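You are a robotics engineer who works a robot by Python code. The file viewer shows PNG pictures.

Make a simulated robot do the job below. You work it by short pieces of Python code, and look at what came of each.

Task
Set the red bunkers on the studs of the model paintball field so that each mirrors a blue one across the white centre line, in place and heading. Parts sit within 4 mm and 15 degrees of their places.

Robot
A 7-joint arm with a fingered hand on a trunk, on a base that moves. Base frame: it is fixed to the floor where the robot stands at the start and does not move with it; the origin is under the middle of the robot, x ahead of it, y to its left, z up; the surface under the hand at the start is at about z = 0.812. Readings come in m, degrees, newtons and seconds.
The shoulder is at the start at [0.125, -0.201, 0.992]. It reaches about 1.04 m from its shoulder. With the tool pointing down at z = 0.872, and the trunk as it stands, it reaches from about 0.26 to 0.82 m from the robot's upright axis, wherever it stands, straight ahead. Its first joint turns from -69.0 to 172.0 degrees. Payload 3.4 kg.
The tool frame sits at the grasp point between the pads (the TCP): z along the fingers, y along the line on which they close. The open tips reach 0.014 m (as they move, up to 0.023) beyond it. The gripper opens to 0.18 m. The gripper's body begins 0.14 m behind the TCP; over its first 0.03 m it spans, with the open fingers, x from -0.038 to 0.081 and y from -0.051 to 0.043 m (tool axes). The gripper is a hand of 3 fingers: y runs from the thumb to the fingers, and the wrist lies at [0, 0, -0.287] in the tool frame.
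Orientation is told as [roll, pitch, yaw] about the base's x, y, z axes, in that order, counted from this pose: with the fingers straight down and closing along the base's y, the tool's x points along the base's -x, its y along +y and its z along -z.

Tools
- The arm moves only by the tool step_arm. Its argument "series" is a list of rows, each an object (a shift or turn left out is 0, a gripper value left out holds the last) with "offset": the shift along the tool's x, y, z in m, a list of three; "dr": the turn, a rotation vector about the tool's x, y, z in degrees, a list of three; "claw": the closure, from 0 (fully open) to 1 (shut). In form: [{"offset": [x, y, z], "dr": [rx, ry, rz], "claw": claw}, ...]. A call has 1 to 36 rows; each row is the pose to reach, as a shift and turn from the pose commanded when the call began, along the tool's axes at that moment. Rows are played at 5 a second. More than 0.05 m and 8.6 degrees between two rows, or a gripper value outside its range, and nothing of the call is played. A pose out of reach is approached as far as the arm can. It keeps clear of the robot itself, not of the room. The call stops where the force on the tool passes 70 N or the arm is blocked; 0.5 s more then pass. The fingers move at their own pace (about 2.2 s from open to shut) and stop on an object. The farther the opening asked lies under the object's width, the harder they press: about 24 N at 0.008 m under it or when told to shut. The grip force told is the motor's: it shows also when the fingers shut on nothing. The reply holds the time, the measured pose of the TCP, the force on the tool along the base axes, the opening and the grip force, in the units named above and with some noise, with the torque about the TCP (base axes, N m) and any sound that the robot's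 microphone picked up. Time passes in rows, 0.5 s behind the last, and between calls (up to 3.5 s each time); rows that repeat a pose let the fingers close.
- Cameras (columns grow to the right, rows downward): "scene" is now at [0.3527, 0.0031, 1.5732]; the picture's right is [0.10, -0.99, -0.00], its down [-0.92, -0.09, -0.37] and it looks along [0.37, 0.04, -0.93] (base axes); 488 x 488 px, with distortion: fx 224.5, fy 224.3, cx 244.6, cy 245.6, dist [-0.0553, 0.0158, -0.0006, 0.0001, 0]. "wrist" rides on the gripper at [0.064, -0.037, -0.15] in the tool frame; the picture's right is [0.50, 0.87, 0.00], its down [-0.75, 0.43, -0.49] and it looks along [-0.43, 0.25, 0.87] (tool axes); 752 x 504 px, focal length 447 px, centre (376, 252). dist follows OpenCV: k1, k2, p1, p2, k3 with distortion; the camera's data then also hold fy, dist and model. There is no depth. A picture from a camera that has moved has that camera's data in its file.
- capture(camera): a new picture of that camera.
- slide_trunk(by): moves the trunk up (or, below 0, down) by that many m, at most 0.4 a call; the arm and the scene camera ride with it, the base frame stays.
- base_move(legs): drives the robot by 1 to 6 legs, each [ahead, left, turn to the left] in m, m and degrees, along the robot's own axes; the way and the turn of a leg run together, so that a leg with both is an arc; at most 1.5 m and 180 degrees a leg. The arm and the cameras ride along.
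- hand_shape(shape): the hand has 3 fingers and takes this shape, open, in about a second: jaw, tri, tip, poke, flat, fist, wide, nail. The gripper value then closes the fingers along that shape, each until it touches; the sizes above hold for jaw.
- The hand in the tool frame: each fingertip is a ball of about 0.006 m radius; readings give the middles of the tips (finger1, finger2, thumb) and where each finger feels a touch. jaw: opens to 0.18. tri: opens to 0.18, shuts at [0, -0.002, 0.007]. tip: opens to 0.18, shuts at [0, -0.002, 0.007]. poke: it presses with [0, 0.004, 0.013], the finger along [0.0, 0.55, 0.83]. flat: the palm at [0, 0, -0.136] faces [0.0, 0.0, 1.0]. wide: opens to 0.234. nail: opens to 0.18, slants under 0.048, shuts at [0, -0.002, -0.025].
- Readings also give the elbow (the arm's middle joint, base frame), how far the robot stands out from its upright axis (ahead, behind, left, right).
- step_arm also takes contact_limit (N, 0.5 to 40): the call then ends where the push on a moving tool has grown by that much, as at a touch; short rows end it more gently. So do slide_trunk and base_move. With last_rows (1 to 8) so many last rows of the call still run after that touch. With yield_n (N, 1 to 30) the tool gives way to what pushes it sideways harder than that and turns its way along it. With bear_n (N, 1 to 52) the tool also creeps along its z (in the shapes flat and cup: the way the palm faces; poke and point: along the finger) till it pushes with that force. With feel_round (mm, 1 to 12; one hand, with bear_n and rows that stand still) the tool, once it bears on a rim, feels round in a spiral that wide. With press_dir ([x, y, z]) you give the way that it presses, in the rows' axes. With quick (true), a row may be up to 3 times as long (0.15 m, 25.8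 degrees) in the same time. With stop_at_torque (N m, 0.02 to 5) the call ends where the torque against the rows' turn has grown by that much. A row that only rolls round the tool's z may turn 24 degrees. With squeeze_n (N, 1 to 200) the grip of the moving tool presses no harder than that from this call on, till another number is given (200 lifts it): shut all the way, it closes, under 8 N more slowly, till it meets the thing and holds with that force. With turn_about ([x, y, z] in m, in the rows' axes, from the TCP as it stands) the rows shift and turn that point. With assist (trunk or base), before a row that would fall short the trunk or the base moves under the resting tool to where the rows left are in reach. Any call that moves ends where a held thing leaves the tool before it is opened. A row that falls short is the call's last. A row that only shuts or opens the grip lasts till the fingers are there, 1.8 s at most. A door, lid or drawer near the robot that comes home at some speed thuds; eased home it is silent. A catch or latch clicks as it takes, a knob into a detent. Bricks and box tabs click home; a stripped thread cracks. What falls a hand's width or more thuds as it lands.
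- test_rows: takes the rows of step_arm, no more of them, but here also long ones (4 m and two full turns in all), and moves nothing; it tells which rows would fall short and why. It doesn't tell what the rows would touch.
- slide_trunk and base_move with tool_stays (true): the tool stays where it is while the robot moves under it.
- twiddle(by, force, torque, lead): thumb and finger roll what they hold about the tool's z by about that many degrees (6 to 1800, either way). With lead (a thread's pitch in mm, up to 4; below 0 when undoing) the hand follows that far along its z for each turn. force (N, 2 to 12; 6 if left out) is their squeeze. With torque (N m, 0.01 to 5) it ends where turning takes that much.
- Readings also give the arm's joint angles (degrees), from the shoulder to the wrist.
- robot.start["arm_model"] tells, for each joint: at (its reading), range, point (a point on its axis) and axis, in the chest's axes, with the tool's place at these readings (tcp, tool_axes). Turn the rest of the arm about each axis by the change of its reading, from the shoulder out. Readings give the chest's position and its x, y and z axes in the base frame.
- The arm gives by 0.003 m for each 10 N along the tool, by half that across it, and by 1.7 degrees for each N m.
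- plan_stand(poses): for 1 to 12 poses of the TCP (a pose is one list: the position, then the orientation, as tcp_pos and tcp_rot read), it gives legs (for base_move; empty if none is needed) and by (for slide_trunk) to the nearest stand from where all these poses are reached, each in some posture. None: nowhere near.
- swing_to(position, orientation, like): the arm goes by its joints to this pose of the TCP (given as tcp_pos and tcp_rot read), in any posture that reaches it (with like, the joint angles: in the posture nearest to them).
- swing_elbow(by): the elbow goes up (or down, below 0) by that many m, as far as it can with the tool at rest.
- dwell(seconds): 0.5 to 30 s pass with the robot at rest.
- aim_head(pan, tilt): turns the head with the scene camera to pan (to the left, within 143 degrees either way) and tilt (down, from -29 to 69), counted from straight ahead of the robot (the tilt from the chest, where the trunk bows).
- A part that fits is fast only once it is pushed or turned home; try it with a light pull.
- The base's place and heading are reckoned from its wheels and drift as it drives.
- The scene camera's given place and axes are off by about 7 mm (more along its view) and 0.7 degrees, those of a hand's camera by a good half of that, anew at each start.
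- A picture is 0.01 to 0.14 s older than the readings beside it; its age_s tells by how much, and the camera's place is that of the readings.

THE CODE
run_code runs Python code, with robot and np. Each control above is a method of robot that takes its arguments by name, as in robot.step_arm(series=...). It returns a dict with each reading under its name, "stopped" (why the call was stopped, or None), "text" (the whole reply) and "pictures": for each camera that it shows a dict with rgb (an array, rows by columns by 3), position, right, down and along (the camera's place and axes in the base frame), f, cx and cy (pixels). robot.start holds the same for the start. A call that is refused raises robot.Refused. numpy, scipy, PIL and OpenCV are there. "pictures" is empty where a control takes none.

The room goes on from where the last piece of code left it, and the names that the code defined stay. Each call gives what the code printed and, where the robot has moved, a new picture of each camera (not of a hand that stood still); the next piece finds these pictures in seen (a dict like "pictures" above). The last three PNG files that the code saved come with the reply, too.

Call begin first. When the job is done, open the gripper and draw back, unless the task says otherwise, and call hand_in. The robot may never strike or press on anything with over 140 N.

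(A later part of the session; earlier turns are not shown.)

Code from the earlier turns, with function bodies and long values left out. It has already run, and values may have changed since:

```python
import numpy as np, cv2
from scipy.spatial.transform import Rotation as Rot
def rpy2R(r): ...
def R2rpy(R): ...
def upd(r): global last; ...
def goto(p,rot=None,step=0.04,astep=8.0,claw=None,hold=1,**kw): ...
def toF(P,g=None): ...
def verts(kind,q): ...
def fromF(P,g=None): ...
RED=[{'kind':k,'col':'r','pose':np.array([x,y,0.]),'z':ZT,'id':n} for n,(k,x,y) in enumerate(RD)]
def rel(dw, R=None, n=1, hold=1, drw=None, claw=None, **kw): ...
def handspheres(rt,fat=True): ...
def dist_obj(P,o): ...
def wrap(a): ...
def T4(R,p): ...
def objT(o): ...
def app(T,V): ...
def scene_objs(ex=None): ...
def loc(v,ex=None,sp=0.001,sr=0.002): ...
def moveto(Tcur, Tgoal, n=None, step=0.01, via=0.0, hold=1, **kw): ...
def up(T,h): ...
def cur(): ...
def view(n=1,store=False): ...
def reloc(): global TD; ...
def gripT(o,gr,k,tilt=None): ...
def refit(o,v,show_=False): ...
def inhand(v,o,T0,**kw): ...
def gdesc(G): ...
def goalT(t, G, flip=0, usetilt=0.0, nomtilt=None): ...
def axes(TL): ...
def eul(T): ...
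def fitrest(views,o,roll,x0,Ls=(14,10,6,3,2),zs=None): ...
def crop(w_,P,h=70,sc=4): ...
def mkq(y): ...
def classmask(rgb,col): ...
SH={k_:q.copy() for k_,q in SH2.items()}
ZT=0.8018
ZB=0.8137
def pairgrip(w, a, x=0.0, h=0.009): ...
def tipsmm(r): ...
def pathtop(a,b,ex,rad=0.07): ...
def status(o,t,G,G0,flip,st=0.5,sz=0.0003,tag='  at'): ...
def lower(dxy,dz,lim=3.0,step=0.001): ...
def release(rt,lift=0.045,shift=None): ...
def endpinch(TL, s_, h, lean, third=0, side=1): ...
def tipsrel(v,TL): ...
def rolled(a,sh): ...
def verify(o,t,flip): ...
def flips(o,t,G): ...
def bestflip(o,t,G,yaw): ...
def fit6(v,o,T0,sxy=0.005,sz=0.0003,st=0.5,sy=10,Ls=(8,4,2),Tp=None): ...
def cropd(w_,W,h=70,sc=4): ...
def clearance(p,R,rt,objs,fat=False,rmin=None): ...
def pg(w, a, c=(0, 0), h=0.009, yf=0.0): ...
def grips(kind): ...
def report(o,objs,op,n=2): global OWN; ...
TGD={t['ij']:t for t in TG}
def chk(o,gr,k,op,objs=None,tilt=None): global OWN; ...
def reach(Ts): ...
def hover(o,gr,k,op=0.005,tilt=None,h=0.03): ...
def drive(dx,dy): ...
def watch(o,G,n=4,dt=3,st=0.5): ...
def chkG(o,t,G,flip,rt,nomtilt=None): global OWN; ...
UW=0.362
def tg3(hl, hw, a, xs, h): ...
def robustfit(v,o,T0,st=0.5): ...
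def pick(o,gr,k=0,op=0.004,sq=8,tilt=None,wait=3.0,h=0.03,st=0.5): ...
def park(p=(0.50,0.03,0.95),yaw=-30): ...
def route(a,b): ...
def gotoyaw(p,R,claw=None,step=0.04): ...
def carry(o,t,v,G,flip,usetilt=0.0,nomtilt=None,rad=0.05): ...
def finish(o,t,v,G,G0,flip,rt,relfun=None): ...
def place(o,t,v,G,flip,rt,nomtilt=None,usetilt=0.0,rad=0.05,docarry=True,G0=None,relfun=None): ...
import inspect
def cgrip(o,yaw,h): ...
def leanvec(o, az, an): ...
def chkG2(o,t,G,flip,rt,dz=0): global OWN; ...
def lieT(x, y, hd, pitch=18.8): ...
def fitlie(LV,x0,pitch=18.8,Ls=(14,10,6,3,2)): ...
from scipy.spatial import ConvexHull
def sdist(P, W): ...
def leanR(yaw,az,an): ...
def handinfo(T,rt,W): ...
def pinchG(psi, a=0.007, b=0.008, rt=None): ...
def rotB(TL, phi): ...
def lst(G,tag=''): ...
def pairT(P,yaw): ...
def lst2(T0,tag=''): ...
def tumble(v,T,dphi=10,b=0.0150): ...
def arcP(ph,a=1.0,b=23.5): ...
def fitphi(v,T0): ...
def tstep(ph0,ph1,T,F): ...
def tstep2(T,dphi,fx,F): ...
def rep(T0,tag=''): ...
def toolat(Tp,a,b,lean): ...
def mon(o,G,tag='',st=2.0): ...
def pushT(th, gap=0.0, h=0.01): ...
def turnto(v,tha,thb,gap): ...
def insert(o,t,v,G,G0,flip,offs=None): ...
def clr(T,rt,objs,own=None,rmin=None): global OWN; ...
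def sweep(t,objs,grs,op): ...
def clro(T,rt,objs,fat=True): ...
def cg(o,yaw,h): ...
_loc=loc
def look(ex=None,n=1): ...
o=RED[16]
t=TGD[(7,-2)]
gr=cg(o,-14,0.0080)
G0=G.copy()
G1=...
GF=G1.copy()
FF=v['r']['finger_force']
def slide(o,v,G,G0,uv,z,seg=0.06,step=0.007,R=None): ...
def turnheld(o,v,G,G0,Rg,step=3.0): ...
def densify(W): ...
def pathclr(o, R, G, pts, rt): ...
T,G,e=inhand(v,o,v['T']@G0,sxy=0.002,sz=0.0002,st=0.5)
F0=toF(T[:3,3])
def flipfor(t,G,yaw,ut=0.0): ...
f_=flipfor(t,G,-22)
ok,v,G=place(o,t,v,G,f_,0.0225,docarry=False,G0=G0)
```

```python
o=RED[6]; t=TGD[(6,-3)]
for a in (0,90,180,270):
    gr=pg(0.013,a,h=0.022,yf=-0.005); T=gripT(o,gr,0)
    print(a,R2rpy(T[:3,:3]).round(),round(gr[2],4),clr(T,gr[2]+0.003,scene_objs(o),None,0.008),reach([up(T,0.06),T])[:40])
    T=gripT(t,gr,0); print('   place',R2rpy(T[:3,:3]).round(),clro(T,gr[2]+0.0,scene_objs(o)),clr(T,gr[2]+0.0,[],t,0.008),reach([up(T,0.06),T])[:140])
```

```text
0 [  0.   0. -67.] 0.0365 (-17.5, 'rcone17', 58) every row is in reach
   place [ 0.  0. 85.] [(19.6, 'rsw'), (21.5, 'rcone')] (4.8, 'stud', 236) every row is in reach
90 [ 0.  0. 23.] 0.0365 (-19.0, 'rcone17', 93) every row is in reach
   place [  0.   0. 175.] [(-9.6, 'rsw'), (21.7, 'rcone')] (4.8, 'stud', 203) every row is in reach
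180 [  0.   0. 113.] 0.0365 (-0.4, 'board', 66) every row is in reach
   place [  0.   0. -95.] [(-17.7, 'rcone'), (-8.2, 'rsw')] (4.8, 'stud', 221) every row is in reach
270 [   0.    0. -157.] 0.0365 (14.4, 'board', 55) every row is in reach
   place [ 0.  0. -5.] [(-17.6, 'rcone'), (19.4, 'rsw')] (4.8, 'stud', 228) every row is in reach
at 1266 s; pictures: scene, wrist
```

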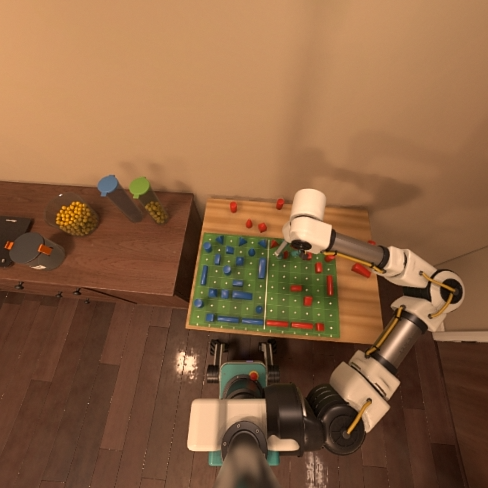

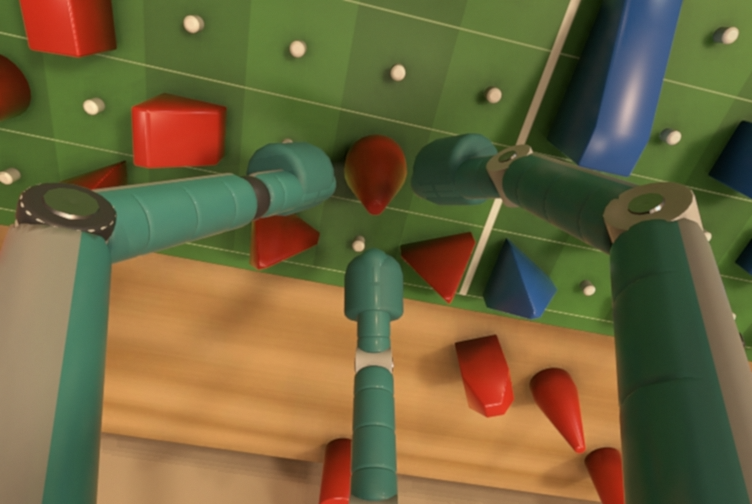

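```python
r=park((0.56,0.03,0.95),-30); r=upd(robot.step_arm(series=[{'claw':0.5}]*3))
drive(-0.11,0.0); reloc()
o=RED[17]; t=TGD[(2,-1)]
for yaw in (-80,40):
    T=gripT(o,cg(o,yaw,0.008),0); print(yaw,clro(T,0.0225,scene_objs(o)),clr(T,0.0225,[]),reach([up(T,0.08),T])[:150])
for yaw in (-145,-25,95):
    T=gripT(t,cg(t,yaw,0.008),0); print(yaw,reach([up(T,0.06),T])[:150])
for yaw in (-30,-27,-24,-21):
  for an,az in ((0,0),(4,-30),(4,10),(6,-10),(6,30)):
    T=gripT(t,cg(t,yaw,0.0085),0,leanvec(t,az,an)); print(yaw,an,az,clro(T,0.0185,scene_objs(o)),clro(T,0.021,scene_objs(o)),clro(up(T,0.003),0.021,scene_objs(o)))
```

```text
drive None [-0.0731, 0.2224, -0.1]
reloc 30 0.1 [ 0.8  1.5 -1.2  0.8 -0.3  2.7] TD [ 1.4 -2.3  0. ] 0.18
reloc 31 0.1 [ 0.  -0.  -1.3  0.9 -0.2  0.1] TD [ 1.4 -2.3  0. ] 0.18
-80 [(21.8, 'rtem'), (37.7, 'rcan')] (10.0, 'board', 71) every row is in reach
40 [(21.8, 'rtem'), (37.7, 'rcan')] (10.0, 'board', 71) every row is in reach
-145 every row is in reach
-25 every row is in reach
95 every row is in reach
-30 0 0 [(0.2, 'bcone'), (6.1, 'blog')] [(-0.4, 'bcone'), (4.6, 'blog')] [(0.0, 'bcone'), (5.2, 'blog')]
-30 4 -30 [(0.5, 'bcone'), (7.2, 'blog')] [(-0.1, 'bcone'), (5.5, 'blog')] [(0.2, 'bcone'), (6.1, 'blog')]
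-30 4 10 [(0.0, 'bcone'), (6.8, 'blog')] [(-0.6, 'bcone'), (5.3, 'blog')] [(-0.0, 'bcone'), (5.7, 'blog')]
-30 6 -10 [(0.3, 'bcone'), (7.4, 'blog')] [(-0.3, 'bcone'), (5.7, 'blog')] [(0.2, 'bcone'), (6.4, 'blog')]
-30 6 30 [(-0.4, 'bcone'), (6.8, 'blog')] [(-0.9, 'bcone'), (5.3, 'blog')] [(-0.2, 'bcone'), (5.7, 'blog')]
-27 0 0 [(1.5, 'bcone'), (4.7, 'blog')] [(1.1, 'bcone'), (3.3, 'blog')] [(1.5, 'bcone'), (4.1, 'blog')]
-27 4 -30 [(1.9, 'bcone'), (6.0, 'blog')] [(1.4, 'bcone'), (4.4, 'blog')] [(1.6, 'bcone'), (5.2, 'blog')]
-27 4 10 [(1.4, 'bcone'), (5.5, 'blog')] [(0.9, 'bcone'), (4.3, 'blog')] [(1.4, 'bcone'), (4.7, 'blog')]
-27 6 -10 [(1.7, 'bcone'), (6.5, 'blog')] [(1.2, 'bcone'), (4.6, 'blog')] [(1.6, 'bcone'), (5.5, 'blog')]
-27 6 30 [(1.0, 'bcone'), (5.4, 'blog')] [(0.6, 'bcone'), (4.1, 'blog')] [(1.3, 'bcone'), (4.5, 'blog')]
-24 0 0 [(2.9, 'bcone'), (3.7, 'blog')] [(2.0, 'blog'), (2.6, 'bcone')] [(2.9, 'bcone'), (3.1, 'blog')]
-24 4 -30 [(3.2, 'bcone'), (5.0, 'rlog')] [(2.8, 'bcone'), (3.4, 'blog')] [(3.0, 'bcone'), (4.4, 'blog')]
-24 4 10 [(2.8, 'bcone'), (4.6, 'blog')] [(2.5, 'bcone'), (3.0, 'blog')] [(2.8, 'bcone'), (3.9, 'blog')]
-24 6 -10 [(3.1, 'bcone'), (5.3, 'rlog')] [(2.8, 'bcone'), (3.7, 'blog')] [(3.0, 'bcone'), (4.7, 'blog')]
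-24 6 30 [(2.4, 'bcone'), (4.4, 'blog')] [(2.1, 'bcone'), (2.9, 'blog')] [(2.8, 'bcone'), (3.7, 'blog')]
-21 0 0 [(3.2, 'blog'), (3.4, 'rlog')] [(1.2, 'blog'), (2.8, 'rlog')] [(2.3, 'blog'), (2.9, 'rlog')]
-21 4 -30 [(3.7, 'rlog'), (4.6, 'bcone')] [(2.7, 'blog'), (3.0, 'rlog')] [(3.4, 'rlog'), (3.7, 'blog')]
-21 4 10 [(3.8, 'rlog'), (4.1, 'blog')] [(2.1, 'blog'), (3.2, 'rlog')] [(3.2, 'blog'), (3.4, 'rlog')]
-21 6 -10 [(4.0, 'rlog'), (4.5, 'bcone')] [(2.9, 'blog'), (3.3, 'rlog')] [(3.5, 'rlog'), (4.0, 'blog')]
-21 6 30 [(3.9, 'bcone'), (3.9, 'blog')] [(2.0, 'blog'), (3.3, 'rlog')] [(3.0, 'blog'), (3.5, 'rlog')]
at 1272 s; pictures: scene, wrist
```

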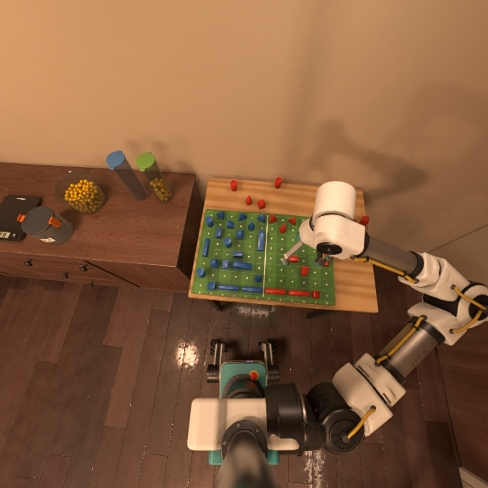

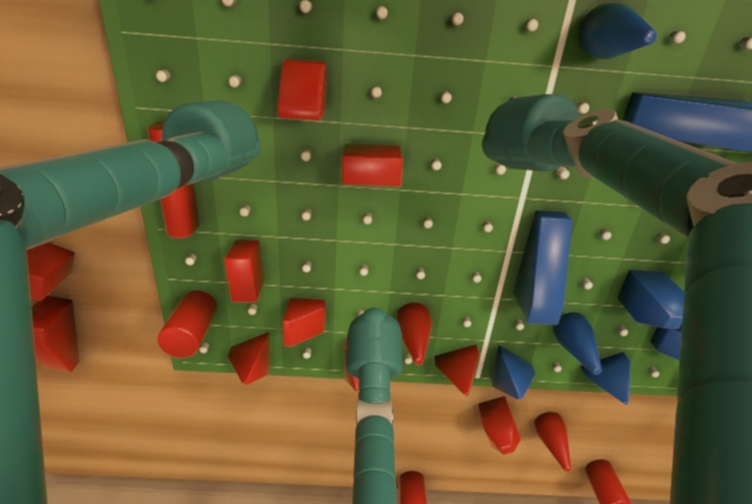

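```python
gr=cg(o,-68,0.0083)
v,G,ok=pick(o,gr,0,op=0.004,sq=5); G0=G.copy()
v,GF,e=mon(o,G0,st=1.0); FF=v['r']['finger_force']
F0=toF((v['T']@G)[:3,3]); Rg=rpy2R([0,0,-23])
print(pathclr(o,v['T'][:3,:3],G,[F0,(0.26,0.075,ZT+0.006),(0.275,0.05,ZT+0.006)],0.019))
pts=[(0.275,0.05,ZT+0.006),(0.275,0.04,ZB+0.048),(0.20,-0.008,ZB+0.048),(0.06,-0.012,ZB+0.048),(-0.02,-0.035,ZB+0.048),(-0.035,-0.035,ZB+0.014),(-0.06,-0.03,ZB+0.014),(-0.105,-0.021,ZB+0.014),(-0.105,-0.021,ZB)]
print(pathclr(o,Rg,G,pts,0.019))
```

```text
part 17 moved [-0.51 -0.68] -0.0 (59, 89, 0.06, 0.09) studs 3 lm 4 dp [ 1.3  0.3 -2.3]
  part 17 moved [0.11 0.35] -0.0 (91, 116, 0.16, -0.02) studs 1 lm 5 dp [-0.5 -1.2 -2. ]
  off [-1.2  0.4 30.2] tips r [21.6 23.  23.7]
  down: stop None off [0.4 1.7 0.3] None
  part 17 moved [0.28 0.11] 0.0 (114, 143, 0.16, 0.24) studs 0 lm 4 dp [ 1.5 -0.6 -0.5]
  shut [[15.5, 9.6, 6.7], [-15.6, 9.5, 6.6], [0.1, -18.0, 6.9]] 5.0 [True, True, True]
  lower: stopped in row 5: the force on the tool changed by as much as was asked; the commanded pose now lies on the row's line, as far along as the tool got [-0.3, -0.7, 0.7] []
  grip [ -0.6   0.4 -14.3] tilt 0.8 hd -99.7 (104, 144, 0.24, 0.26) [-0.09, 0.3, 1.33] dp [ 0.8 -1.5 -2.3]
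  hold [ -0.1   0.5 -14.3] tilt 3.3 hd -99.7 (98, 141, 0.13, 0.1) [[16.8, 8.9, 6.9], [-15.6, 9.5, 6.6], [0.1, -18.0, 6.9]] 5.0
  hold [ -0.4   0.5 -14.3] tilt 2.1 hd -99.7 (100, 141, 0.15, 0.23) [[16.4, 8.9, 6.5], [-15.6, 9.5, 6.6], [0.1, -18.0, 6.9]] 4.4
  drift 0.28 OK
 [ -0.7   0.5 -13.5] tilt 2.4 hd -99.7 (95, 142, 0.12, 0.24) 5.2 tips [[-5.9, -16.9, 6.9], [-11.9, 14.6, 6.3], [17.8, 3.7, 7.3]] touch [[-4.5, -12.7, 6.4], [-8.5, 11.3, 5.3], [12.8, 2.6, 5.4]]
[((7.0, 'rtem'), 40), ((5.6, 'rtem'), 25)]
[((19.6, 'rtem'), 15), ((11.5, 'rtem'), 15), ((7.2, 'blw'), 90), ((13.4, 'blw'), 230), ((15.8, 'rbrick'), 310), ((15.8, 'rbrick'), 325), ((3.4, 'bcone'), 350), ((3.1, 'blog'), 395)]
at 1295 s; pictures: scene, wrist, a.png
```

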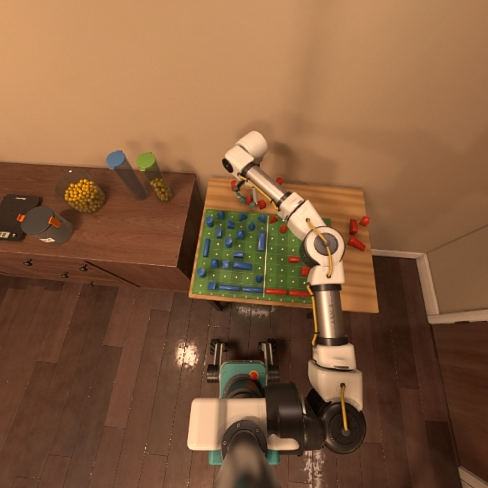

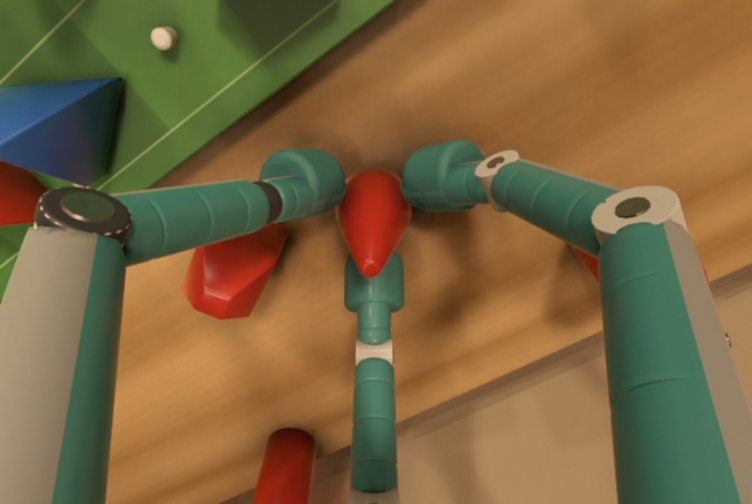

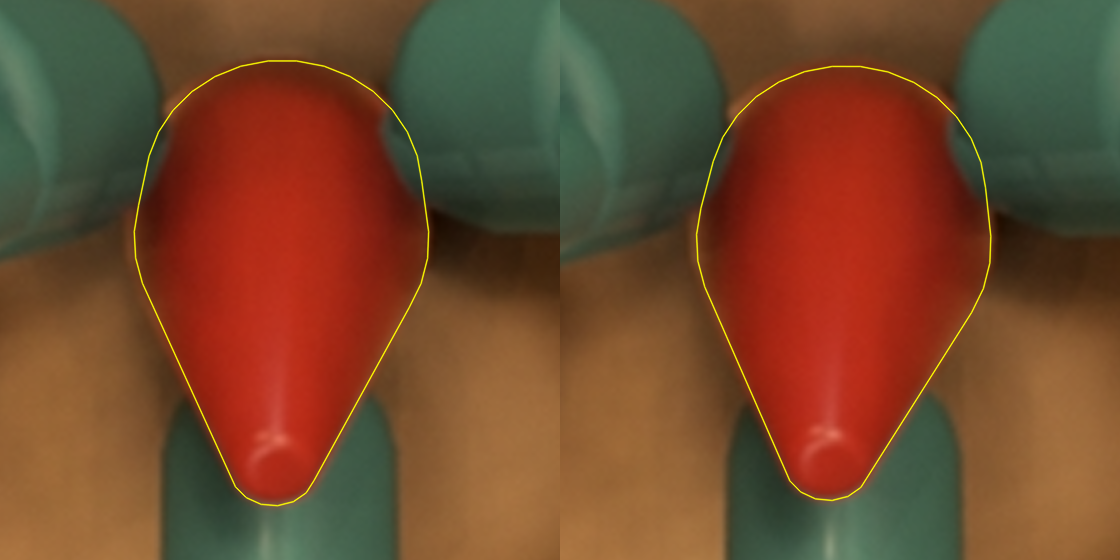

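```python
f_=flipfor(t,G,-23); Rg=goalT(t,G,f_)[:3,:3]
print(pathclr(o,Rg,G,[(0.262,0.085,ZT+0.006),(0.26,0.08,ZB+0.05),(0.20,-0.008,ZB+0.05)],0.019),pathclr(o,Rg,G,[(-0.035,-0.036,ZB+0.016),(-0.1,-0.031,ZB+0.016),(-0.105,-0.022,ZB+0.014)],0.019))
v,G=slide(o,v,G,G0,(0.262,0.085),ZT+0.006)
v,G=turnheld(o,v,G,G0,Rg)
v,G=slide(o,v,G,G0,(0.26,0.08),ZB+0.05)
v,G=slide(o,v,G,G0,(0.20,-0.008),ZB+0.05,seg=0.11)
v,G=slide(o,v,G,G0,(0.06,-0.012),ZB+0.05,seg=0.15,step=0.008)
v,G=slide(o,v,G,G0,(-0.02,-0.035),ZB+0.048,seg=0.1,step=0.008)
v,G=slide(o,v,G,G0,(-0.035,-0.036),ZB+0.016)
v,G=slide(o,v,G,G0,(-0.1,-0.031),ZB+0.016,seg=0.07)
print(gdesc(G),clro(goalT(t,G,f_),0.021,scene_objs(o)),R2rpy(goalT(t,G,f_)[:3,:3]))
```

```text
[((19.2, 'rtem'), 28), ((14.9, 'rtem'), 30)] [((11.0, 'bcone'), 325), ((6.9, 'bcone'), 390)]
   [256.  85.   9.] [ -1.1  -0.5 -12.3] tilt 1.4 hd -99.7 (95, 145, 0.11, 0.2) 5.3
   [256.  84.   8.] [ -1.   -0.5 -12.3] tilt 1.4 hd -99.7 (98, 145, 0.11, 0.21) 4.9
   [257.  84.   8.] [ -1.   -0.4 -12.5] tilt 1.4 hd -99.7 (96, 145, 0.12, 0.19) 5.3
   [257.  84.   7.] [ -0.9  -0.3 -13.1] tilt 2.1 hd -99.6 (91, 142, 0.11, 0.19) 4.7
   [258.  83.   9.] [ -0.8  -0.3 -13. ] tilt 2.0 hd -99.6 (93, 142, 0.11, 0.2) 5.2
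   [258.  84.   9.] [ -0.7  -0.1 -13.1] tilt 2.0 hd -99.6 (91, 142, 0.1, 0.18) 5.3
   [260.  85.   6.] [ -0.7  -0.1 -13.1] tilt 2.1 hd -99.6 (89, 142, 0.1, 0.18) 5.3
   turned [  1.  -0. -68.] [ -0.7  -0.2 -13. ] tilt 1.8 hd -99.7 (95, 143, 0.14, 0.14) 5.1
   turned [  0.  -0. -46.] [ -1.1   0.1 -12.4] tilt 2.3 hd -99.7 (85, 144, 0.1, 0.24) 4.8
   turned [  0.  -0. -23.] [ -0.9   0.7 -12.8] tilt 2.9 hd -99.7 (73, 143, 0.14, 0.15) 4.6
   [257.  82.  31.] [ -0.2   0.6 -13.1] tilt 2.6 hd -99.7 (80, 142, 0.11, 0.08) 5.2
   [255.  81.  44.] [ -0.3   0.5 -13.2] tilt 2.6 hd -99.7 (81, 142, 0.07, 0.08) 5.4
   [255.  80.  50.] [ -0.4   0.3 -13. ] tilt 2.4 hd -99.7 (75, 142, 0.06, 0.1) 5.0
   [255.  79.  54.] [ -0.7   0.3 -13. ] tilt 2.3 hd -99.7 (76, 143, 0.06, 0.11) 4.7
   [255.  78.  59.] [ -0.4   0.1 -13. ] tilt 2.3 hd -99.7 (72, 142, 0.06, 0.12) 5.2
   [255.  79.  61.] [ -0.6   0.4 -13. ] tilt 2.4 hd -99.7 (71, 142, 0.07, 0.11) 4.5
   [256.  78.  61.] [ -0.7   0.4 -13.2] tilt 2.5 hd -99.7 (74, 142, 0.06, 0.09) 4.8
   [257.  78.  62.] [ -0.7   0.4 -13.2] tilt 2.5 hd -99.7 (75, 142, 0.06, 0.09) 5.1
   [257.  79.  63.] [ -0.6   0.1 -13.2] tilt 2.4 hd -99.7 (80, 142, 0.07, 0.09) 4.7
   [248.  61.  64.] [ -0.3  -0.3 -13.2] tilt 3.3 hd -99.7 (80, 142, 0.07, 0.05) 5.4
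   [223.  29.  63.] [ -1.    0.1 -13.3] tilt 2.7 hd -99.7 (49, 142, 0.14, 0.15) 5.2
   [223.  27.  63.] [ -0.9   0.  -13. ] tilt 3.0 hd -99.7 (48, 143, 0.05, 0.13) 5.4
   [223.  24.  63.] [ -0.8   0.  -13. ] tilt 3.1 hd -99.7 (47, 142, 0.07, 0.12) 5.2
   [224.  23.  63.] [ -1.    0.3 -13. ] tilt 3.0 hd -99.7 (47, 142, 0.03, 0.12) 4.6
   [223.  20.  63.] [ -0.9   0.3 -13. ] tilt 3.0 hd -99.7 (46, 141, 0.09, 0.12) 4.9
   [224.  19.  63.] [ -0.1   0.8 -13.5] tilt 3.6 hd -99.7 (50, 140, 0.06, 0.03) 5.0
   [223.  17.  63.] [ -0.2   0.8 -13.6] tilt 3.6 hd -99.7 (43, 140, 0.06, 0.01) 4.8
   [224.  16.  63.] [  0.3   1.  -13.9] tilt 3.7 hd -99.7 (41, 140, 0.09, -0.04) 4.9
   [224.  14.  62.] [  0.6   0.8 -14. ] tilt 3.6 hd -99.6 (47, 140, 0.11, -0.06) 5.0
   [223.  13.  63.] [ -0.2   1.5 -13.2] tilt 2.5 hd -99.6 (47, 141, 0.19, 0.07) 4.8
   [223.  12.  63.] [  0.1   0.9 -13. ] tilt 2.4 hd -99.7 (45, 142, 0.1, 0.05) 5.0
   [223.  12.  63.] [  0.    1.  -12.9] tilt 2.5 hd -99.7 (49, 142, 0.08, 0.09) 5.3
   [223.  11.  62.] [  0.3   1.4 -13.7] tilt 3.1 hd -99.6 (52, 140, 0.16, 0.01) 5.0
   [223.  12.  63.] [  0.2   1.4 -13.7] tilt 3.0 hd -99.6 (52, 140, 0.18, 0.01) 5.3
   [222.  11.  62.] [  0.1   1.5 -13.5] tilt 3.0 hd -99.6 (52, 140, 0.15, 0.05) 4.7
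   [222.  11.  62.] [  0.2   1.6 -13.7] tilt 3.0 hd -99.6 (54, 140, 0.23, 0.01) 4.9
   [222.  11.  63.] [  0.1   1.6 -13.5] tilt 3.0 hd -99.6 (52, 140, 0.1, 0.04) 4.9
   [221.  11.  63.] [ -0.    1.5 -13.5] tilt 3.0 hd -99.6 (53, 140, 0.11, 0.04) 5.5
   [221.  11.  63.] [  0.1   1.6 -13.5] tilt 3.1 hd -99.6 (51, 140, 0.15, 0.04) 5.0
   [222.  10.  62.] [  0.5   1.1 -14.2] tilt 3.3 hd -99.6 (47, 139, 0.13, -0.07) 5.2
   [220.   9.  62.] [  0.6   0.8 -14.1] tilt 3.0 hd -99.6 (43, 139, 0.14, -0.05) 5.4
   [220.  10.  62.] [  0.3   1.1 -14. ] tilt 3.3 hd -99.6 (42, 139, 0.15, -0.03) 4.9
   [220.  10.  63.] [  0.1   0.9 -13.6] tilt 3.0 hd -99.6 (48, 141, 0.09, 0.0) 5.3
   [220.   9.  62.] [  0.4   0.7 -13.8] tilt 2.8 hd -99.6 (46, 140, 0.11, -0.02) 5.2
   [220.   9.  63.] [  0.4   0.7 -13.7] tilt 3.1 hd -99.6 (46, 140, 0.14, 0.0) 4.8
   [219.   8.  62.] [  0.3   0.7 -13.7] tilt 3.0 hd -99.6 (49, 141, 0.12, -0.01) 5.4
   [220.   8.  63.] [  0.3   0.7 -13.6] tilt 3.0 hd -99.6 (47, 141, 0.1, -0.0) 4.9
   [220.   8.  63.] [  0.3   0.6 -13.6] tilt 3.0 hd -99.6 (47, 141, 0.12, 0.01) 4.9
   [219.   8.  63.] [  0.3   0.6 -13.6] tilt 3.0 hd -99.6 (48, 141, 0.1, 0.01) 5.2
   [218.   8.  63.] [  0.3   0.6 -13.6] tilt 2.9 hd -99.6 (47, 141, 0.12, 0.01) 5.3
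   [218.   7.  63.] [  0.3   0.7 -13.7] tilt 3.0 hd -99.6 (48, 141, 0.12, -0.02) 5.4
   [218.   7.  63.] [  0.2   0.8 -13.7] tilt 3.1 hd -99.6 (50, 141, 0.1, -0.01) 5.2
   [217.   6.  62.] [  0.2   0.7 -13.6] tilt 3.0 hd -99.6 (47, 141, 0.13, 0.01) 5.2
   [217.   7.  62.] [  0.2   0.8 -13.9] tilt 3.1 hd -99.6 (47, 140, 0.1, -0.03) 5.0
   [217.   6.  62.] [  0.3   0.6 -13.9] tilt 3.2 hd -99.6 (48, 140, 0.12, -0.01) 5.1
   [217.   6.  62.] [  0.3   0.6 -13.9] tilt 3.2 hd -99.6 (50, 140, 0.13, -0.02) 4.8
   [215.   5.  62.] [  0.3   0.6 -13.9] tilt 3.2 hd -99.6 (49, 140, 0.13, -0.01) 5.1
   [215.   5.  62.] [  0.3   0.6 -13.9] tilt 3.2 hd -99.6 (49, 140, 0.13, -0.01) 5.0
   [216.   5.  62.] [  0.3   0.6 -13.9] tilt 3.2 hd -99.6 (48, 140, 0.14, -0.02) 5.0
   [214.   4.  62.] [  0.3   0.5 -13.8] tilt 3.1 hd -99.6 (51, 140, 0.14, -0.01) 4.7
   [214.   4.  61.] [  0.2   1.1 -13.7] tilt 3.0 hd -99.6 (48, 140, 0.17, 0.01) 4.8
   [214.   4.  61.] [  0.1   1.  -13.7] tilt 3.0 hd -99.6 (50, 140, 0.18, 0.02) 5.1
   [213.   3.  61.] [  0.4   1.1 -13.6] tilt 3.0 hd -99.6 (50, 141, 0.2, 0.04) 4.7
   [213.   3.  61.] [  0.3   1.1 -13.5] tilt 3.0 hd -99.6 (52, 140, 0.18, 0.04) 5.0
   [213.   3.  60.] [  0.2   1.2 -13.9] tilt 3.1 hd -99.6 (56, 140, 0.16, -0.02) 4.8
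   [211.   3.  60.] [  0.3   1.2 -13.7] tilt 3.1 hd -99.6 (47, 140, 0.18, 0.01) 4.8
   [212.   3.  60.] [  0.3   1.1 -13.7] tilt 3.1 hd -99.6 (50, 140, 0.18, 0.02) 5.2
   [211.   3.  60.] [  0.3   1.3 -14.1] tilt 3.3 hd -99.6 (47, 139, 0.18, -0.04) 4.6
   [210.   2.  59.] [  0.4   1.2 -13.8] tilt 3.2 hd -99.6 (51, 140, 0.18, 0.01) 5.6
   [210.   2.  61.] [ -0.2   1.  -13.1] tilt 2.7 hd -99.6 (51, 142, 0.15, 0.1) 4.8
   [209.   2.  61.] [  0.    1.2 -13.3] tilt 2.9 hd -99.6 (51, 141, 0.18, 0.06) 5.4
   [209.   1.  61.] [ -0.    1.  -13.2] tilt 2.7 hd -99.6 (50, 142, 0.15, 0.08) 5.1
   [208.   1.  61.] [ -0.2   1.2 -13.1] tilt 2.9 hd -99.6 (55, 142, 0.21, 0.1) 5.5
   [208.   1.  61.] [ -0.2   1.1 -13.1] tilt 2.8 hd -99.6 (56, 142, 0.18, 0.1) 5.1
   [207.   0.  60.] [  0.1   0.7 -13.6] tilt 3.1 hd -99.6 (57, 141, 0.16, 0.02) 4.9
   [207.  -0.  60.] [  0.3   0.7 -13.8] tilt 3.2 hd -99.6 (55, 141, 0.18, -0.02) 4.7
   [206.   0.  60.] [  0.1   0.5 -13.6] tilt 3.0 hd -99.6 (59, 141, 0.15, 0.02) 4.7
   [205.  -1.  59.] [  0.2   0.6 -13.6] tilt 3.1 hd -99.6 (62, 141, 0.11, 0.02) 4.5
   [205.  -1.  59.] [  0.1   0.7 -13.6] tilt 3.2 hd -99.6 (61, 141, 0.14, 0.02) 5.2
[  0.3   0.5 -14.2] tilt 2.5 hd -99.6 [(0.9, 'blog'), (3.3, 'rlog')] [-5.48502558e-11  1.66406621e-11 -2.30355845e+01]
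at 1392 s; pictures: scene, wrist
```

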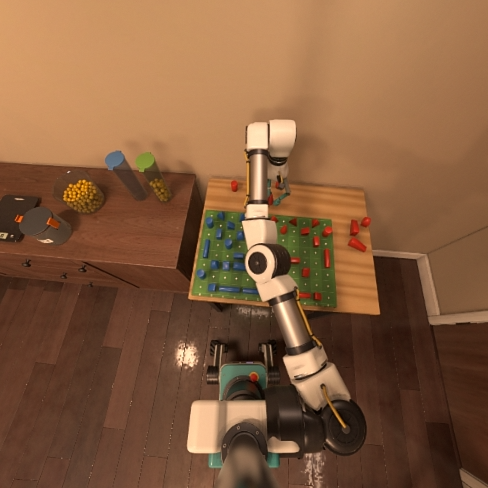

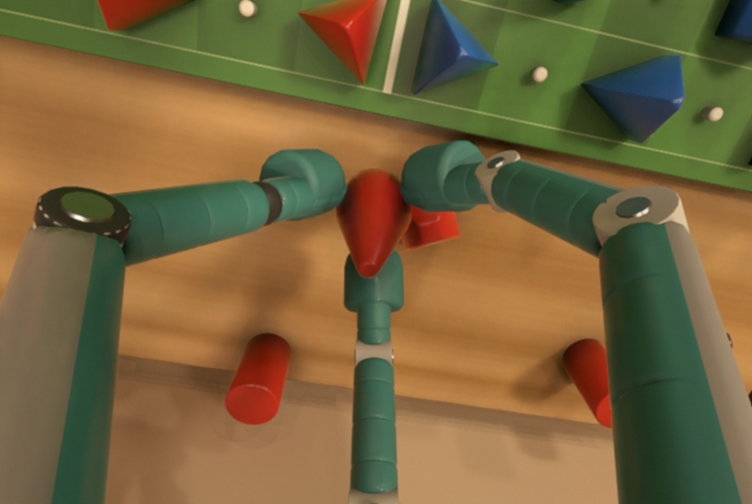

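```python
print(v['r']['text']); R=cur()[1]
rows=[{'offset':(R.T@np.array([-0.01*i,0,0])).tolist()} for i in range(1,6)]
print(robot.test_rows(series=rows)['text'])
print([ (j['range']) for j in robot.start['arm_model']['joints']] if 'joints' in robot.start['arm_model'] else robot.start['arm_model'])
```

```text
time: 1392.2
tcp_pos: [0.7084, 0.1149, 0.8736]
tcp_rot: [-1.6, 5.1, -22.9]
force: [0.0, -0.1, 0.0]
mean force: [0.02, -0.17, -0.15]
moment: [0.0, -0.02, 0.04]
finger_gap: 0.0244
finger_force: 5.2
shape: tip
fingertips: [[0.0169, 0.0086, 0.0071], [-0.0162, 0.0089, 0.0071], [-0.0002, -0.0182, 0.007]]
touch: [[0.012, 0.0074, 0.0072], [-0.0124, 0.007, 0.0064], [-0.0009, -0.0129, 0.0074]]
joint angles: [106.4, -24.2, 46.2, 32.0, -50.5, -116.5, -67.1]
elbow: [0.3917, 0.1582, 1.0559]
trunk travel left (down, up): [-0.145, 0.397]
robot x, y, heading: [-0.073, 0.2224, -0.1]
stands out: [0.858, 0.272, 0.266, 0.28]
chest position: [0.0153, 0.2188, 1.0377]
chest axes: [[0.9576, 0.0007, -0.2881], [-0.0002, 1.0, 0.0016], [0.2881, -0.0014, 0.9576]]
head pan, tilt: [-0.1, 68.0]
would fall short: row 1, 2, 3, 4, 5 (row 1: joint 2, 6 at its end (1 is at the shoulder); short by 0.01 m and 0.0 degrees; another posture of the arm reaches the last pose; with assist the robot looks for a place from which the rows are in reach)
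fingertips at the last pose, as now bent (base frame): [[0.645, 0.129, 0.869], [0.674, 0.117, 0.866], [0.649, 0.098, 0.868]]
{'at': [152.51, 6.61, -54.67, 96.07, 141.36, -115.05, 25.52], 'range': [[-66.0, 170.0], [-23.0, 147.0], [-147.0, 147.0], [2.0, 144.0], [-164.0, 164.0], [-115.0, 115.0], [-172.0, 172.0]], 'point': [[0.0153, -0.1242, -0.0004], [0.0153, -0.1991, -0.0002], [0.0677, -0.2123, 0.1018], [0.175, -0.2169, 0.3509], [0.1293, -0.1247, 0.4088], [0.0605, 0.1017, 0.4911], [0.0804, 0.1015, 0.4398]], 'axis': [[-0.0007, -1.0, 0.0017], [0.8892, -0.0014, -0.4575], [0.4544, -0.1138, 0.8835], [-0.7563, -0.5733, 0.3151], [-0.5161, 0.8189, 0.2513], [0.8418, 0.4307, 0.3254], [0.3618, -0.0029, -0.9322]], 'slides': [False, False, False, False, False, False, False], 'tcp': [0.1644, 0.1008, 0.2233], 'tool_axes': [[-0.9322, 0.0002, -0.3618], [0.0013, 1.0, -0.0026], [0.3618, -0.0029, -0.9322]]}
at 1392 s; pictures: scene, wrist
```

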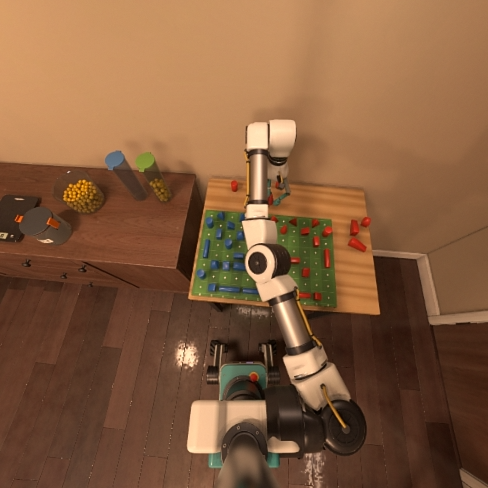

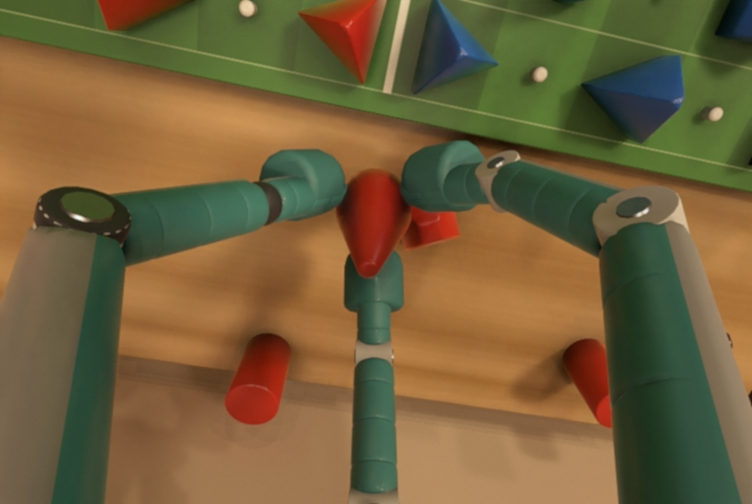

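```python
for uv in [(0.262,-0.03),(0.25,-0.06),(0.27,0.0),(0.262,0.085)]:
    Tp=T4(np.eye(3),fromF([uv[0],uv[1],ZT])); Tg=T4(rpy2R([0,0,-23]),Tp[:3,3]-rpy2R([0,0,-23])@G[:3,3])
    print(uv,reach([up(Tg,0.06),Tg])[:260],clro(Tg,0.0225,scene_objs(o)),clr(Tg,0.0225,[]))
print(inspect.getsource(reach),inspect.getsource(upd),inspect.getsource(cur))
```

```text
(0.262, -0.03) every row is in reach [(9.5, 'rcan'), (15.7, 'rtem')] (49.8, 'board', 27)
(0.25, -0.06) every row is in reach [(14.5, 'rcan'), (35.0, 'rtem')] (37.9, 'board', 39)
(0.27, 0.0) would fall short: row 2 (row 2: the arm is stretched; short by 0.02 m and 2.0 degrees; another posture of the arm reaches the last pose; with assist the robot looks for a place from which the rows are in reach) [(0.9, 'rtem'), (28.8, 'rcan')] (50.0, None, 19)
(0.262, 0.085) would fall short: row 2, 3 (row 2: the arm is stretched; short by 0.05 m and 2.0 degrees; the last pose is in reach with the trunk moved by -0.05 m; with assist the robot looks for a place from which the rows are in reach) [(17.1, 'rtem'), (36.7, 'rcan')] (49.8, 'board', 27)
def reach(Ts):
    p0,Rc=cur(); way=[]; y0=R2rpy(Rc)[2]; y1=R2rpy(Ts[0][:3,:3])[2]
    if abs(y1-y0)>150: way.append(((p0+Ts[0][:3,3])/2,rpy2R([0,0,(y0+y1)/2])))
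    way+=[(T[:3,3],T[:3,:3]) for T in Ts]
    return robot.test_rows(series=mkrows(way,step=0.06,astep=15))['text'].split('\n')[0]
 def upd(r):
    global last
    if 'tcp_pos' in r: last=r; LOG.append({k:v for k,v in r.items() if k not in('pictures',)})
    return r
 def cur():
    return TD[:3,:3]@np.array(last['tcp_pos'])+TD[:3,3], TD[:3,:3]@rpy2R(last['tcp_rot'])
at 1392 s; pictures: scene, wrist
```

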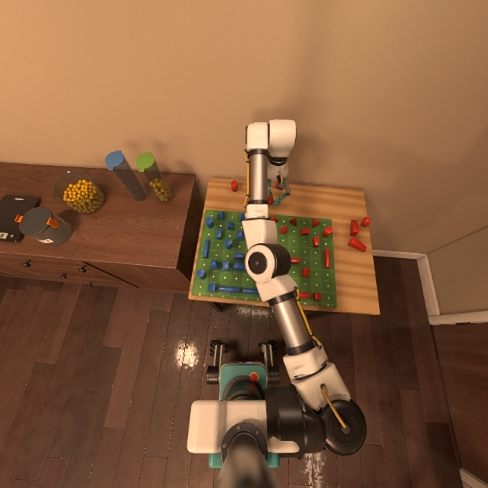

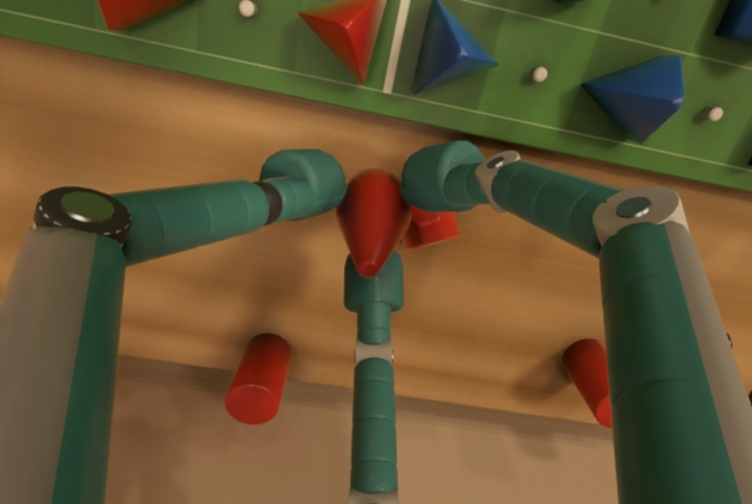

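```python
def slide(o,v,G,G0,uv,z,seg=0.06,step=0.007,R=None):
    for it in range(8):
        T=v['T']@G; d=fromF([uv[0],uv[1],z])-T[:3,3]; n=np.linalg.norm(d)
        if n<0.0035: return v,G
        d=d*min(1,seg/n); p0=cur()[0]; r=rel(d,n=max(2,int(np.ceil(np.linalg.norm(d)/step)))); assert not r['stopped'],r['text']
        short=np.linalg.norm(cur()[0]-p0-d)>0.004
        v=look(o); T,G1,e=inhand(v,o,v['T']@GF,sxy=0.002,sz=0.002,st=1.0,Ls=(5,3,2)); print('  ',(toF(T[:3,3])*1000-[0,0,ZT*1000]).round(),gdesc(G1),e,v['r']['finger_force'])
        assert not short,'fell short\n'+r['text']
        assert e is not None and np.linalg.norm(G1[:3,3]-GF[:3,3])<0.0028 and v['r']['finger_force']>0.55*FF,'grip changed'
        T,G,e=inhand(v,o,v['T']@G0,sxy=0.002,sz=0.0002,st=0.5)
    raise AssertionError('not there')
Tp=fromF([0.245,-0.085,ZT]); Rg=rpy2R([0,0,-23]); Tg=T4(Rg,Tp-Rg@G[:3,3]); tx=reach([up(Tg,0.06),Tg]); print(tx,clro(Tg,0.0225,scene_objs(o))); assert tx.startswith('every')
r=moveto(v['T'],up(Tg,0.06),step=0.006); print(r['tcp_pos'],r['tcp_rot'],r['joint angles']); v=look(o); print(((v['T']-up(Tg,0.06))[:3,3]*1000).round(1))
assert np.linalg.norm((v['T']-up(Tg,0.06))[:3,3])<0.005
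r=moveto(v['T'],up(Tg,0.006),step=0.008); v=look(o); print(((v['T']-Tg)[:3,3]*1000).round(1),r['joint angles'])
r=lower([0,0],0.010,lim=2); print(r['joint angles'])
```

```text
every row is in reach [(30.4, 'rcan'), (55.6, 'rdor')]
[0.7385, 0.0278, 0.8785] [-0.4, -0.2, -22.9] [105.9, -18.0, 46.3, 33.3, -51.9, -111.5, -74.7]
[-2.   1.2  0.4]
[0.6 0.1 6.6] [100.7, -18.8, 45.8, 36.0, -51.4, -108.3, -76.1]
  lower: stopped in row 8: the force on the tool changed by as much as was asked; the commanded pose now lies on the row's line, as far along as the tool got [0.0, 0.7, 2.7] []
[100.1, -18.8, 45.7, 36.3, -51.3, -108.0, -76.2]
at 1401 s; pictures: scene, wrist
```

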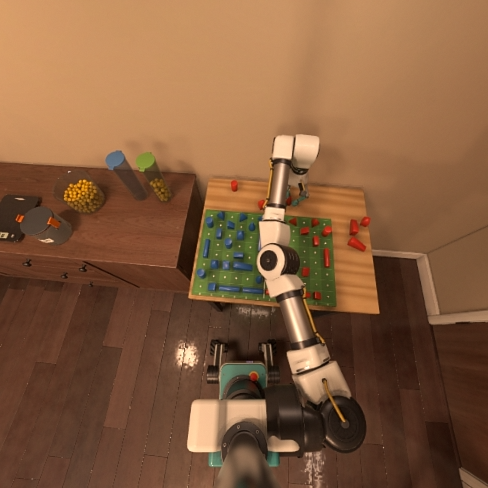

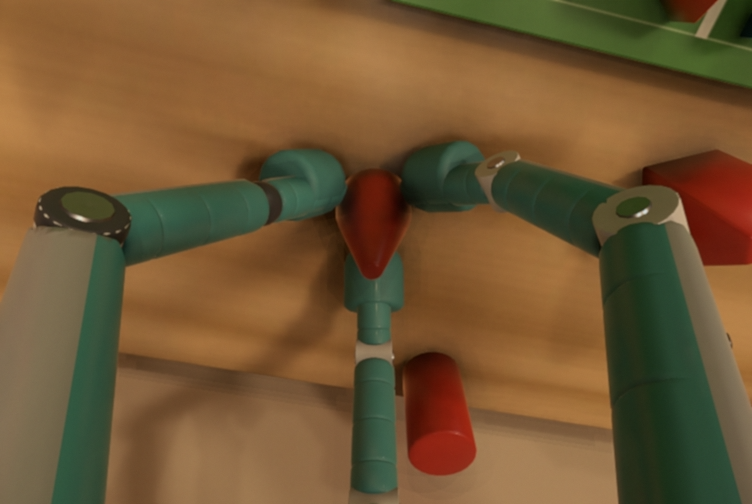

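```python
r=release(0.024,lift=0.06); o['held']=False; o['pose'][:2]=Tp[:2]; v=look(o); refit(o,v); refit(o,v); print(toF(np.r_[o['pose'][:2],0]),r['joint angles'])
r=upd(robot.slide_trunk(by=0.14)); print(r['text'])
```

```text
open [[21.4, 12.3, 7.2], [-19.9, 12.4, 6.8], [-0.5, -24.1, 6.2]] None
  part 17 moved [-0.18 -0.43] -0.0 (75, 98, 0.07, 0.44) studs 0 lm 2 dp [-1.4  0.1 -0.7]
  part 17 moved [-0.  0.] -0.0 (75, 98, 0.07, 0.44) studs 0 lm 2 dp [-1.4  0.1 -0.7]
[ 0.24485813 -0.08544635  0.        ] [106.1, -16.9, 44.8, 31.7, -49.9, -111.4, -74.3]
time: 1407.3
tcp_pos: [0.7164, 0.0253, 1.117]
tcp_rot: [2.8, -7.0, -22.8]
force: [-0.3, 0.1, -0.3]
moment: [-0.01, 0.0, 0.0]
finger_gap: 0.0353
finger_force: 0.0
shape: tip
fingertips: [[0.0214, 0.0123, 0.0072], [-0.0199, 0.0124, 0.0068], [-0.0005, -0.0241, 0.0062]]
joint angles: [107.1, -10.9, 39.7, 15.9, -41.2, -106.5, -67.1]
elbow: [0.3386, 0.074, 1.2802]
trunk travel left (down, up): [-0.286, 0.256]
robot x, y, heading: [-0.073, 0.2224, -0.1]
stands out: [0.855, 0.273, 0.266, 0.273]
chest position: [-0.044, 0.2179, 1.1766]
chest axes: [[0.9958, 0.0005, -0.0911], [-0.0003, 1.0, 0.0025], [0.0911, -0.0025, 0.9958]]
head pan, tilt: [-0.1, 68.0]
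the hand was carried 0.023 m aside
at 1407 s; pictures: scene, wrist
```

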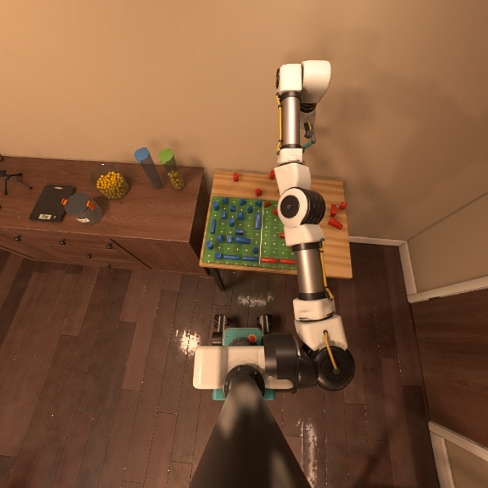

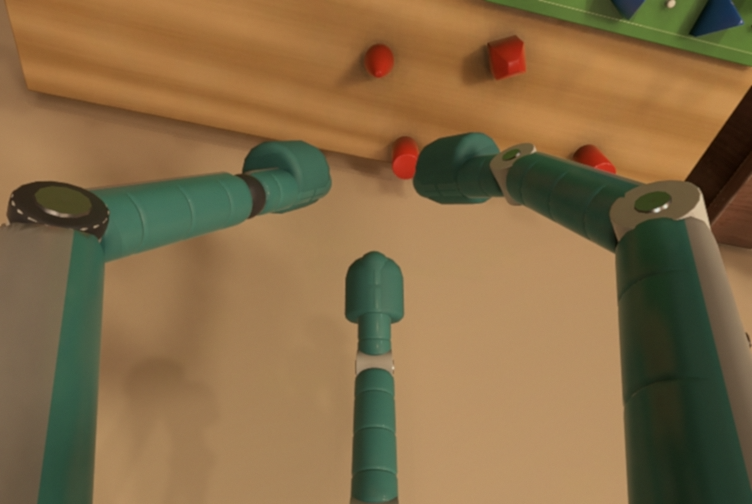

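```python
r=upd(robot.base_move(legs=[[-0.15,0,0]])); print(r['stopped'],r['tcp_pos'],r['robot x, y, heading'])
try:
    r=upd(robot.swing_to(position=[0.40,0.0,1.07],orientation=[0,0,-23],like=[112,48,-88,85,108,-90,-15])); print(r['text'])
except robot.Refused as ex: print('refused',ex)
```

```text
None [0.5666, 0.0267, 1.117] [-0.2229, 0.2193, -0.1]
time: 1413.6
tcp_pos: [0.4, 0.0003, 1.0694]
tcp_rot: [0.2, 0.2, -23.0]
force: [0.2, -0.5, -0.1]
moment: [0.02, -0.03, -0.01]
finger_gap: 0.0353
finger_force: 0.1
shape: tip
fingertips: [[0.0214, 0.0123, 0.0072], [-0.0199, 0.0124, 0.0068], [-0.0005, -0.0241, 0.0062]]
joint angles: [99.1, 41.4, -74.7, 94.2, 95.7, -108.5, -12.5]
elbow: [0.1211, -0.2119, 1.2419]
trunk travel left (down, up): [-0.284, 0.258]
robot x, y, heading: [-0.2228, 0.2193, -0.1]
stands out: [0.698, 0.275, 0.266, 0.518]
chest position: [-0.2036, 0.2166, 1.2066]
chest axes: [[0.9979, 0.0019, -0.065], [-0.0016, 1.0, 0.0042], [0.065, -0.0041, 0.9979]]
head pan, tilt: [-0.1, 68.0]
at 1414 s; pictures: scene, wrist
```

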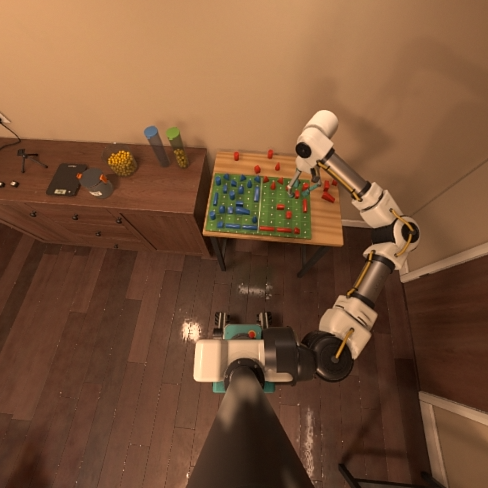

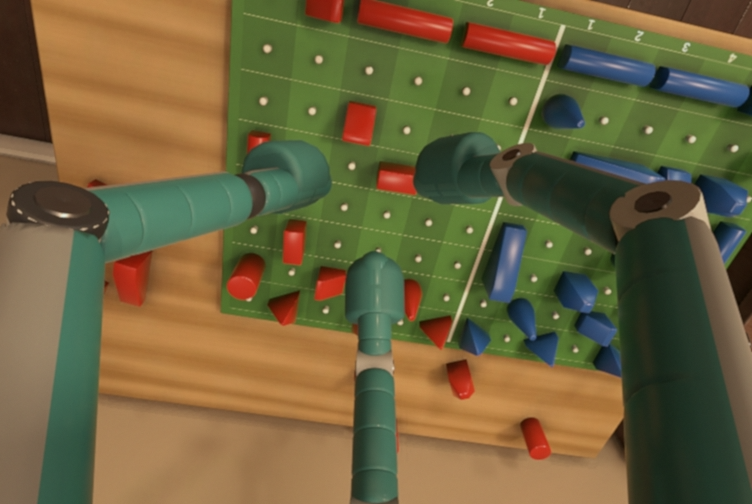

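```python
r=upd(robot.base_move(legs=[[0.20,-0.14,0]])); print(r['stopped'],r['tcp_pos'],r['robot x, y, heading'])
r=upd(robot.slide_trunk(by=-0.08)); print(r['stopped'],r['tcp_pos'],r['joint angles'],r['trunk travel left (down, up)'])
r=upd(robot.slide_trunk(by=-(-0.145-r['trunk travel left (down, up)'][0]),tool_stays=True)); print(r['text'])
```

```text
None [0.6044, -0.1472, 1.0691] [-0.0214, 0.0762, 0.1]
None [0.6032, -0.1465, 0.9906] [96.4, 42.2, -63.1, 100.2, 93.0, -115.3, -8.6] [-0.233, 0.309]
time: 1419.8
tcp_pos: [0.6053, -0.1464, 0.9898]
tcp_rot: [0.2, 0.1, -23.1]
force: [-0.3, 0.0, 0.6]
moment: [-0.01, 0.0, -0.02]
finger_gap: 0.0353
finger_force: 0.0
shape: tip
fingertips: [[0.0214, 0.0123, 0.0072], [-0.0199, 0.0124, 0.0068], [-0.0005, -0.0241, 0.0062]]
joint angles: [120.8, 44.9, -71.5, 101.3, 107.0, -115.4, -5.0]
elbow: [0.3618, -0.3749, 1.119]
trunk travel left (down, up): [-0.145, 0.397]
robot x, y, heading: [-0.0213, 0.0763, 0.1]
stands out: [0.698, 0.278, 0.27, 0.537]
chest position: [0.0687, 0.0726, 1.0399]
chest axes: [[0.9592, 0.001, -0.2827], [0.0002, 1.0, 0.0044], [0.2827, -0.0043, 0.9592]]
head pan, tilt: [-0.1, 68.0]
at 1420 s; pictures: scene, wrist
```

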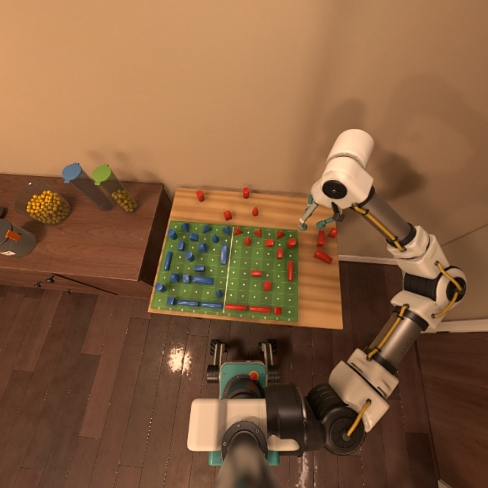

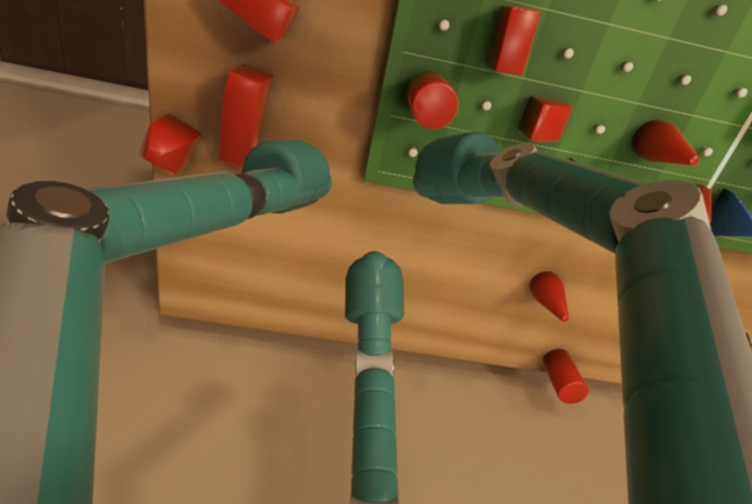

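```python
r=goto((0.50,0.03,0.94),[0,0,-30],claw=0.5); print(r['tcp_pos'],r['joint angles']); reloc(); reloc()
o=RED[17]; t=TGD[(2,-1)]; gr=cg(o,-23,0.0083); Tp_=gripT(o,gr,0); Gn=np.linalg.inv(Tp_)@objT(o); Rg=Tp_[:3,:3]
pts=[(0.245,-0.085,ZT+0.006),(0.22,-0.05,ZB+0.05),(0.20,-0.010,ZB+0.05),(0.06,-0.012,ZB+0.05),(-0.02,-0.035,ZB+0.048),(-0.035,-0.036,ZB+0.016),(-0.1,-0.031,ZB+0.016),(-0.105,-0.021,ZB+0.014),(-0.105,-0.021,ZB)]
print(pathclr(o,Rg,Gn,pts,0.019))
print(reach([up(Tp_,0.08),Tp_]+[T4(Rg,fromF(p)-Rg@Gn[:3,3]) for p in pts]))
```

```text
[0.4989, 0.0306, 0.9386] [128.3, 34.1, -83.9, 119.9, 115.6, -96.5, 28.4]
reloc 26 0.13 [-0.6  4.1  0.8  0.5 -0.5 -0.6] TD [0.8 2.1 0. ] 0.14
reloc 26 0.13 [ 0.  -0.   0.8  1.3  1.   0.1] TD [0.8 2.  0. ] 0.15
[((34.2, 'rcan'), 46), ((26.6, 'rtem'), 71), ((10.2, 'blw'), 91), ((15.2, 'part-blw'), 231), ((16.4, 'rbrick'), 311), ((10.7, 'bcone'), 326), ((6.0, 'bcone'), 391), ((2.8, 'blog'), 396)]
every row is in reach
at 1423 s; pictures: scene, wrist
```

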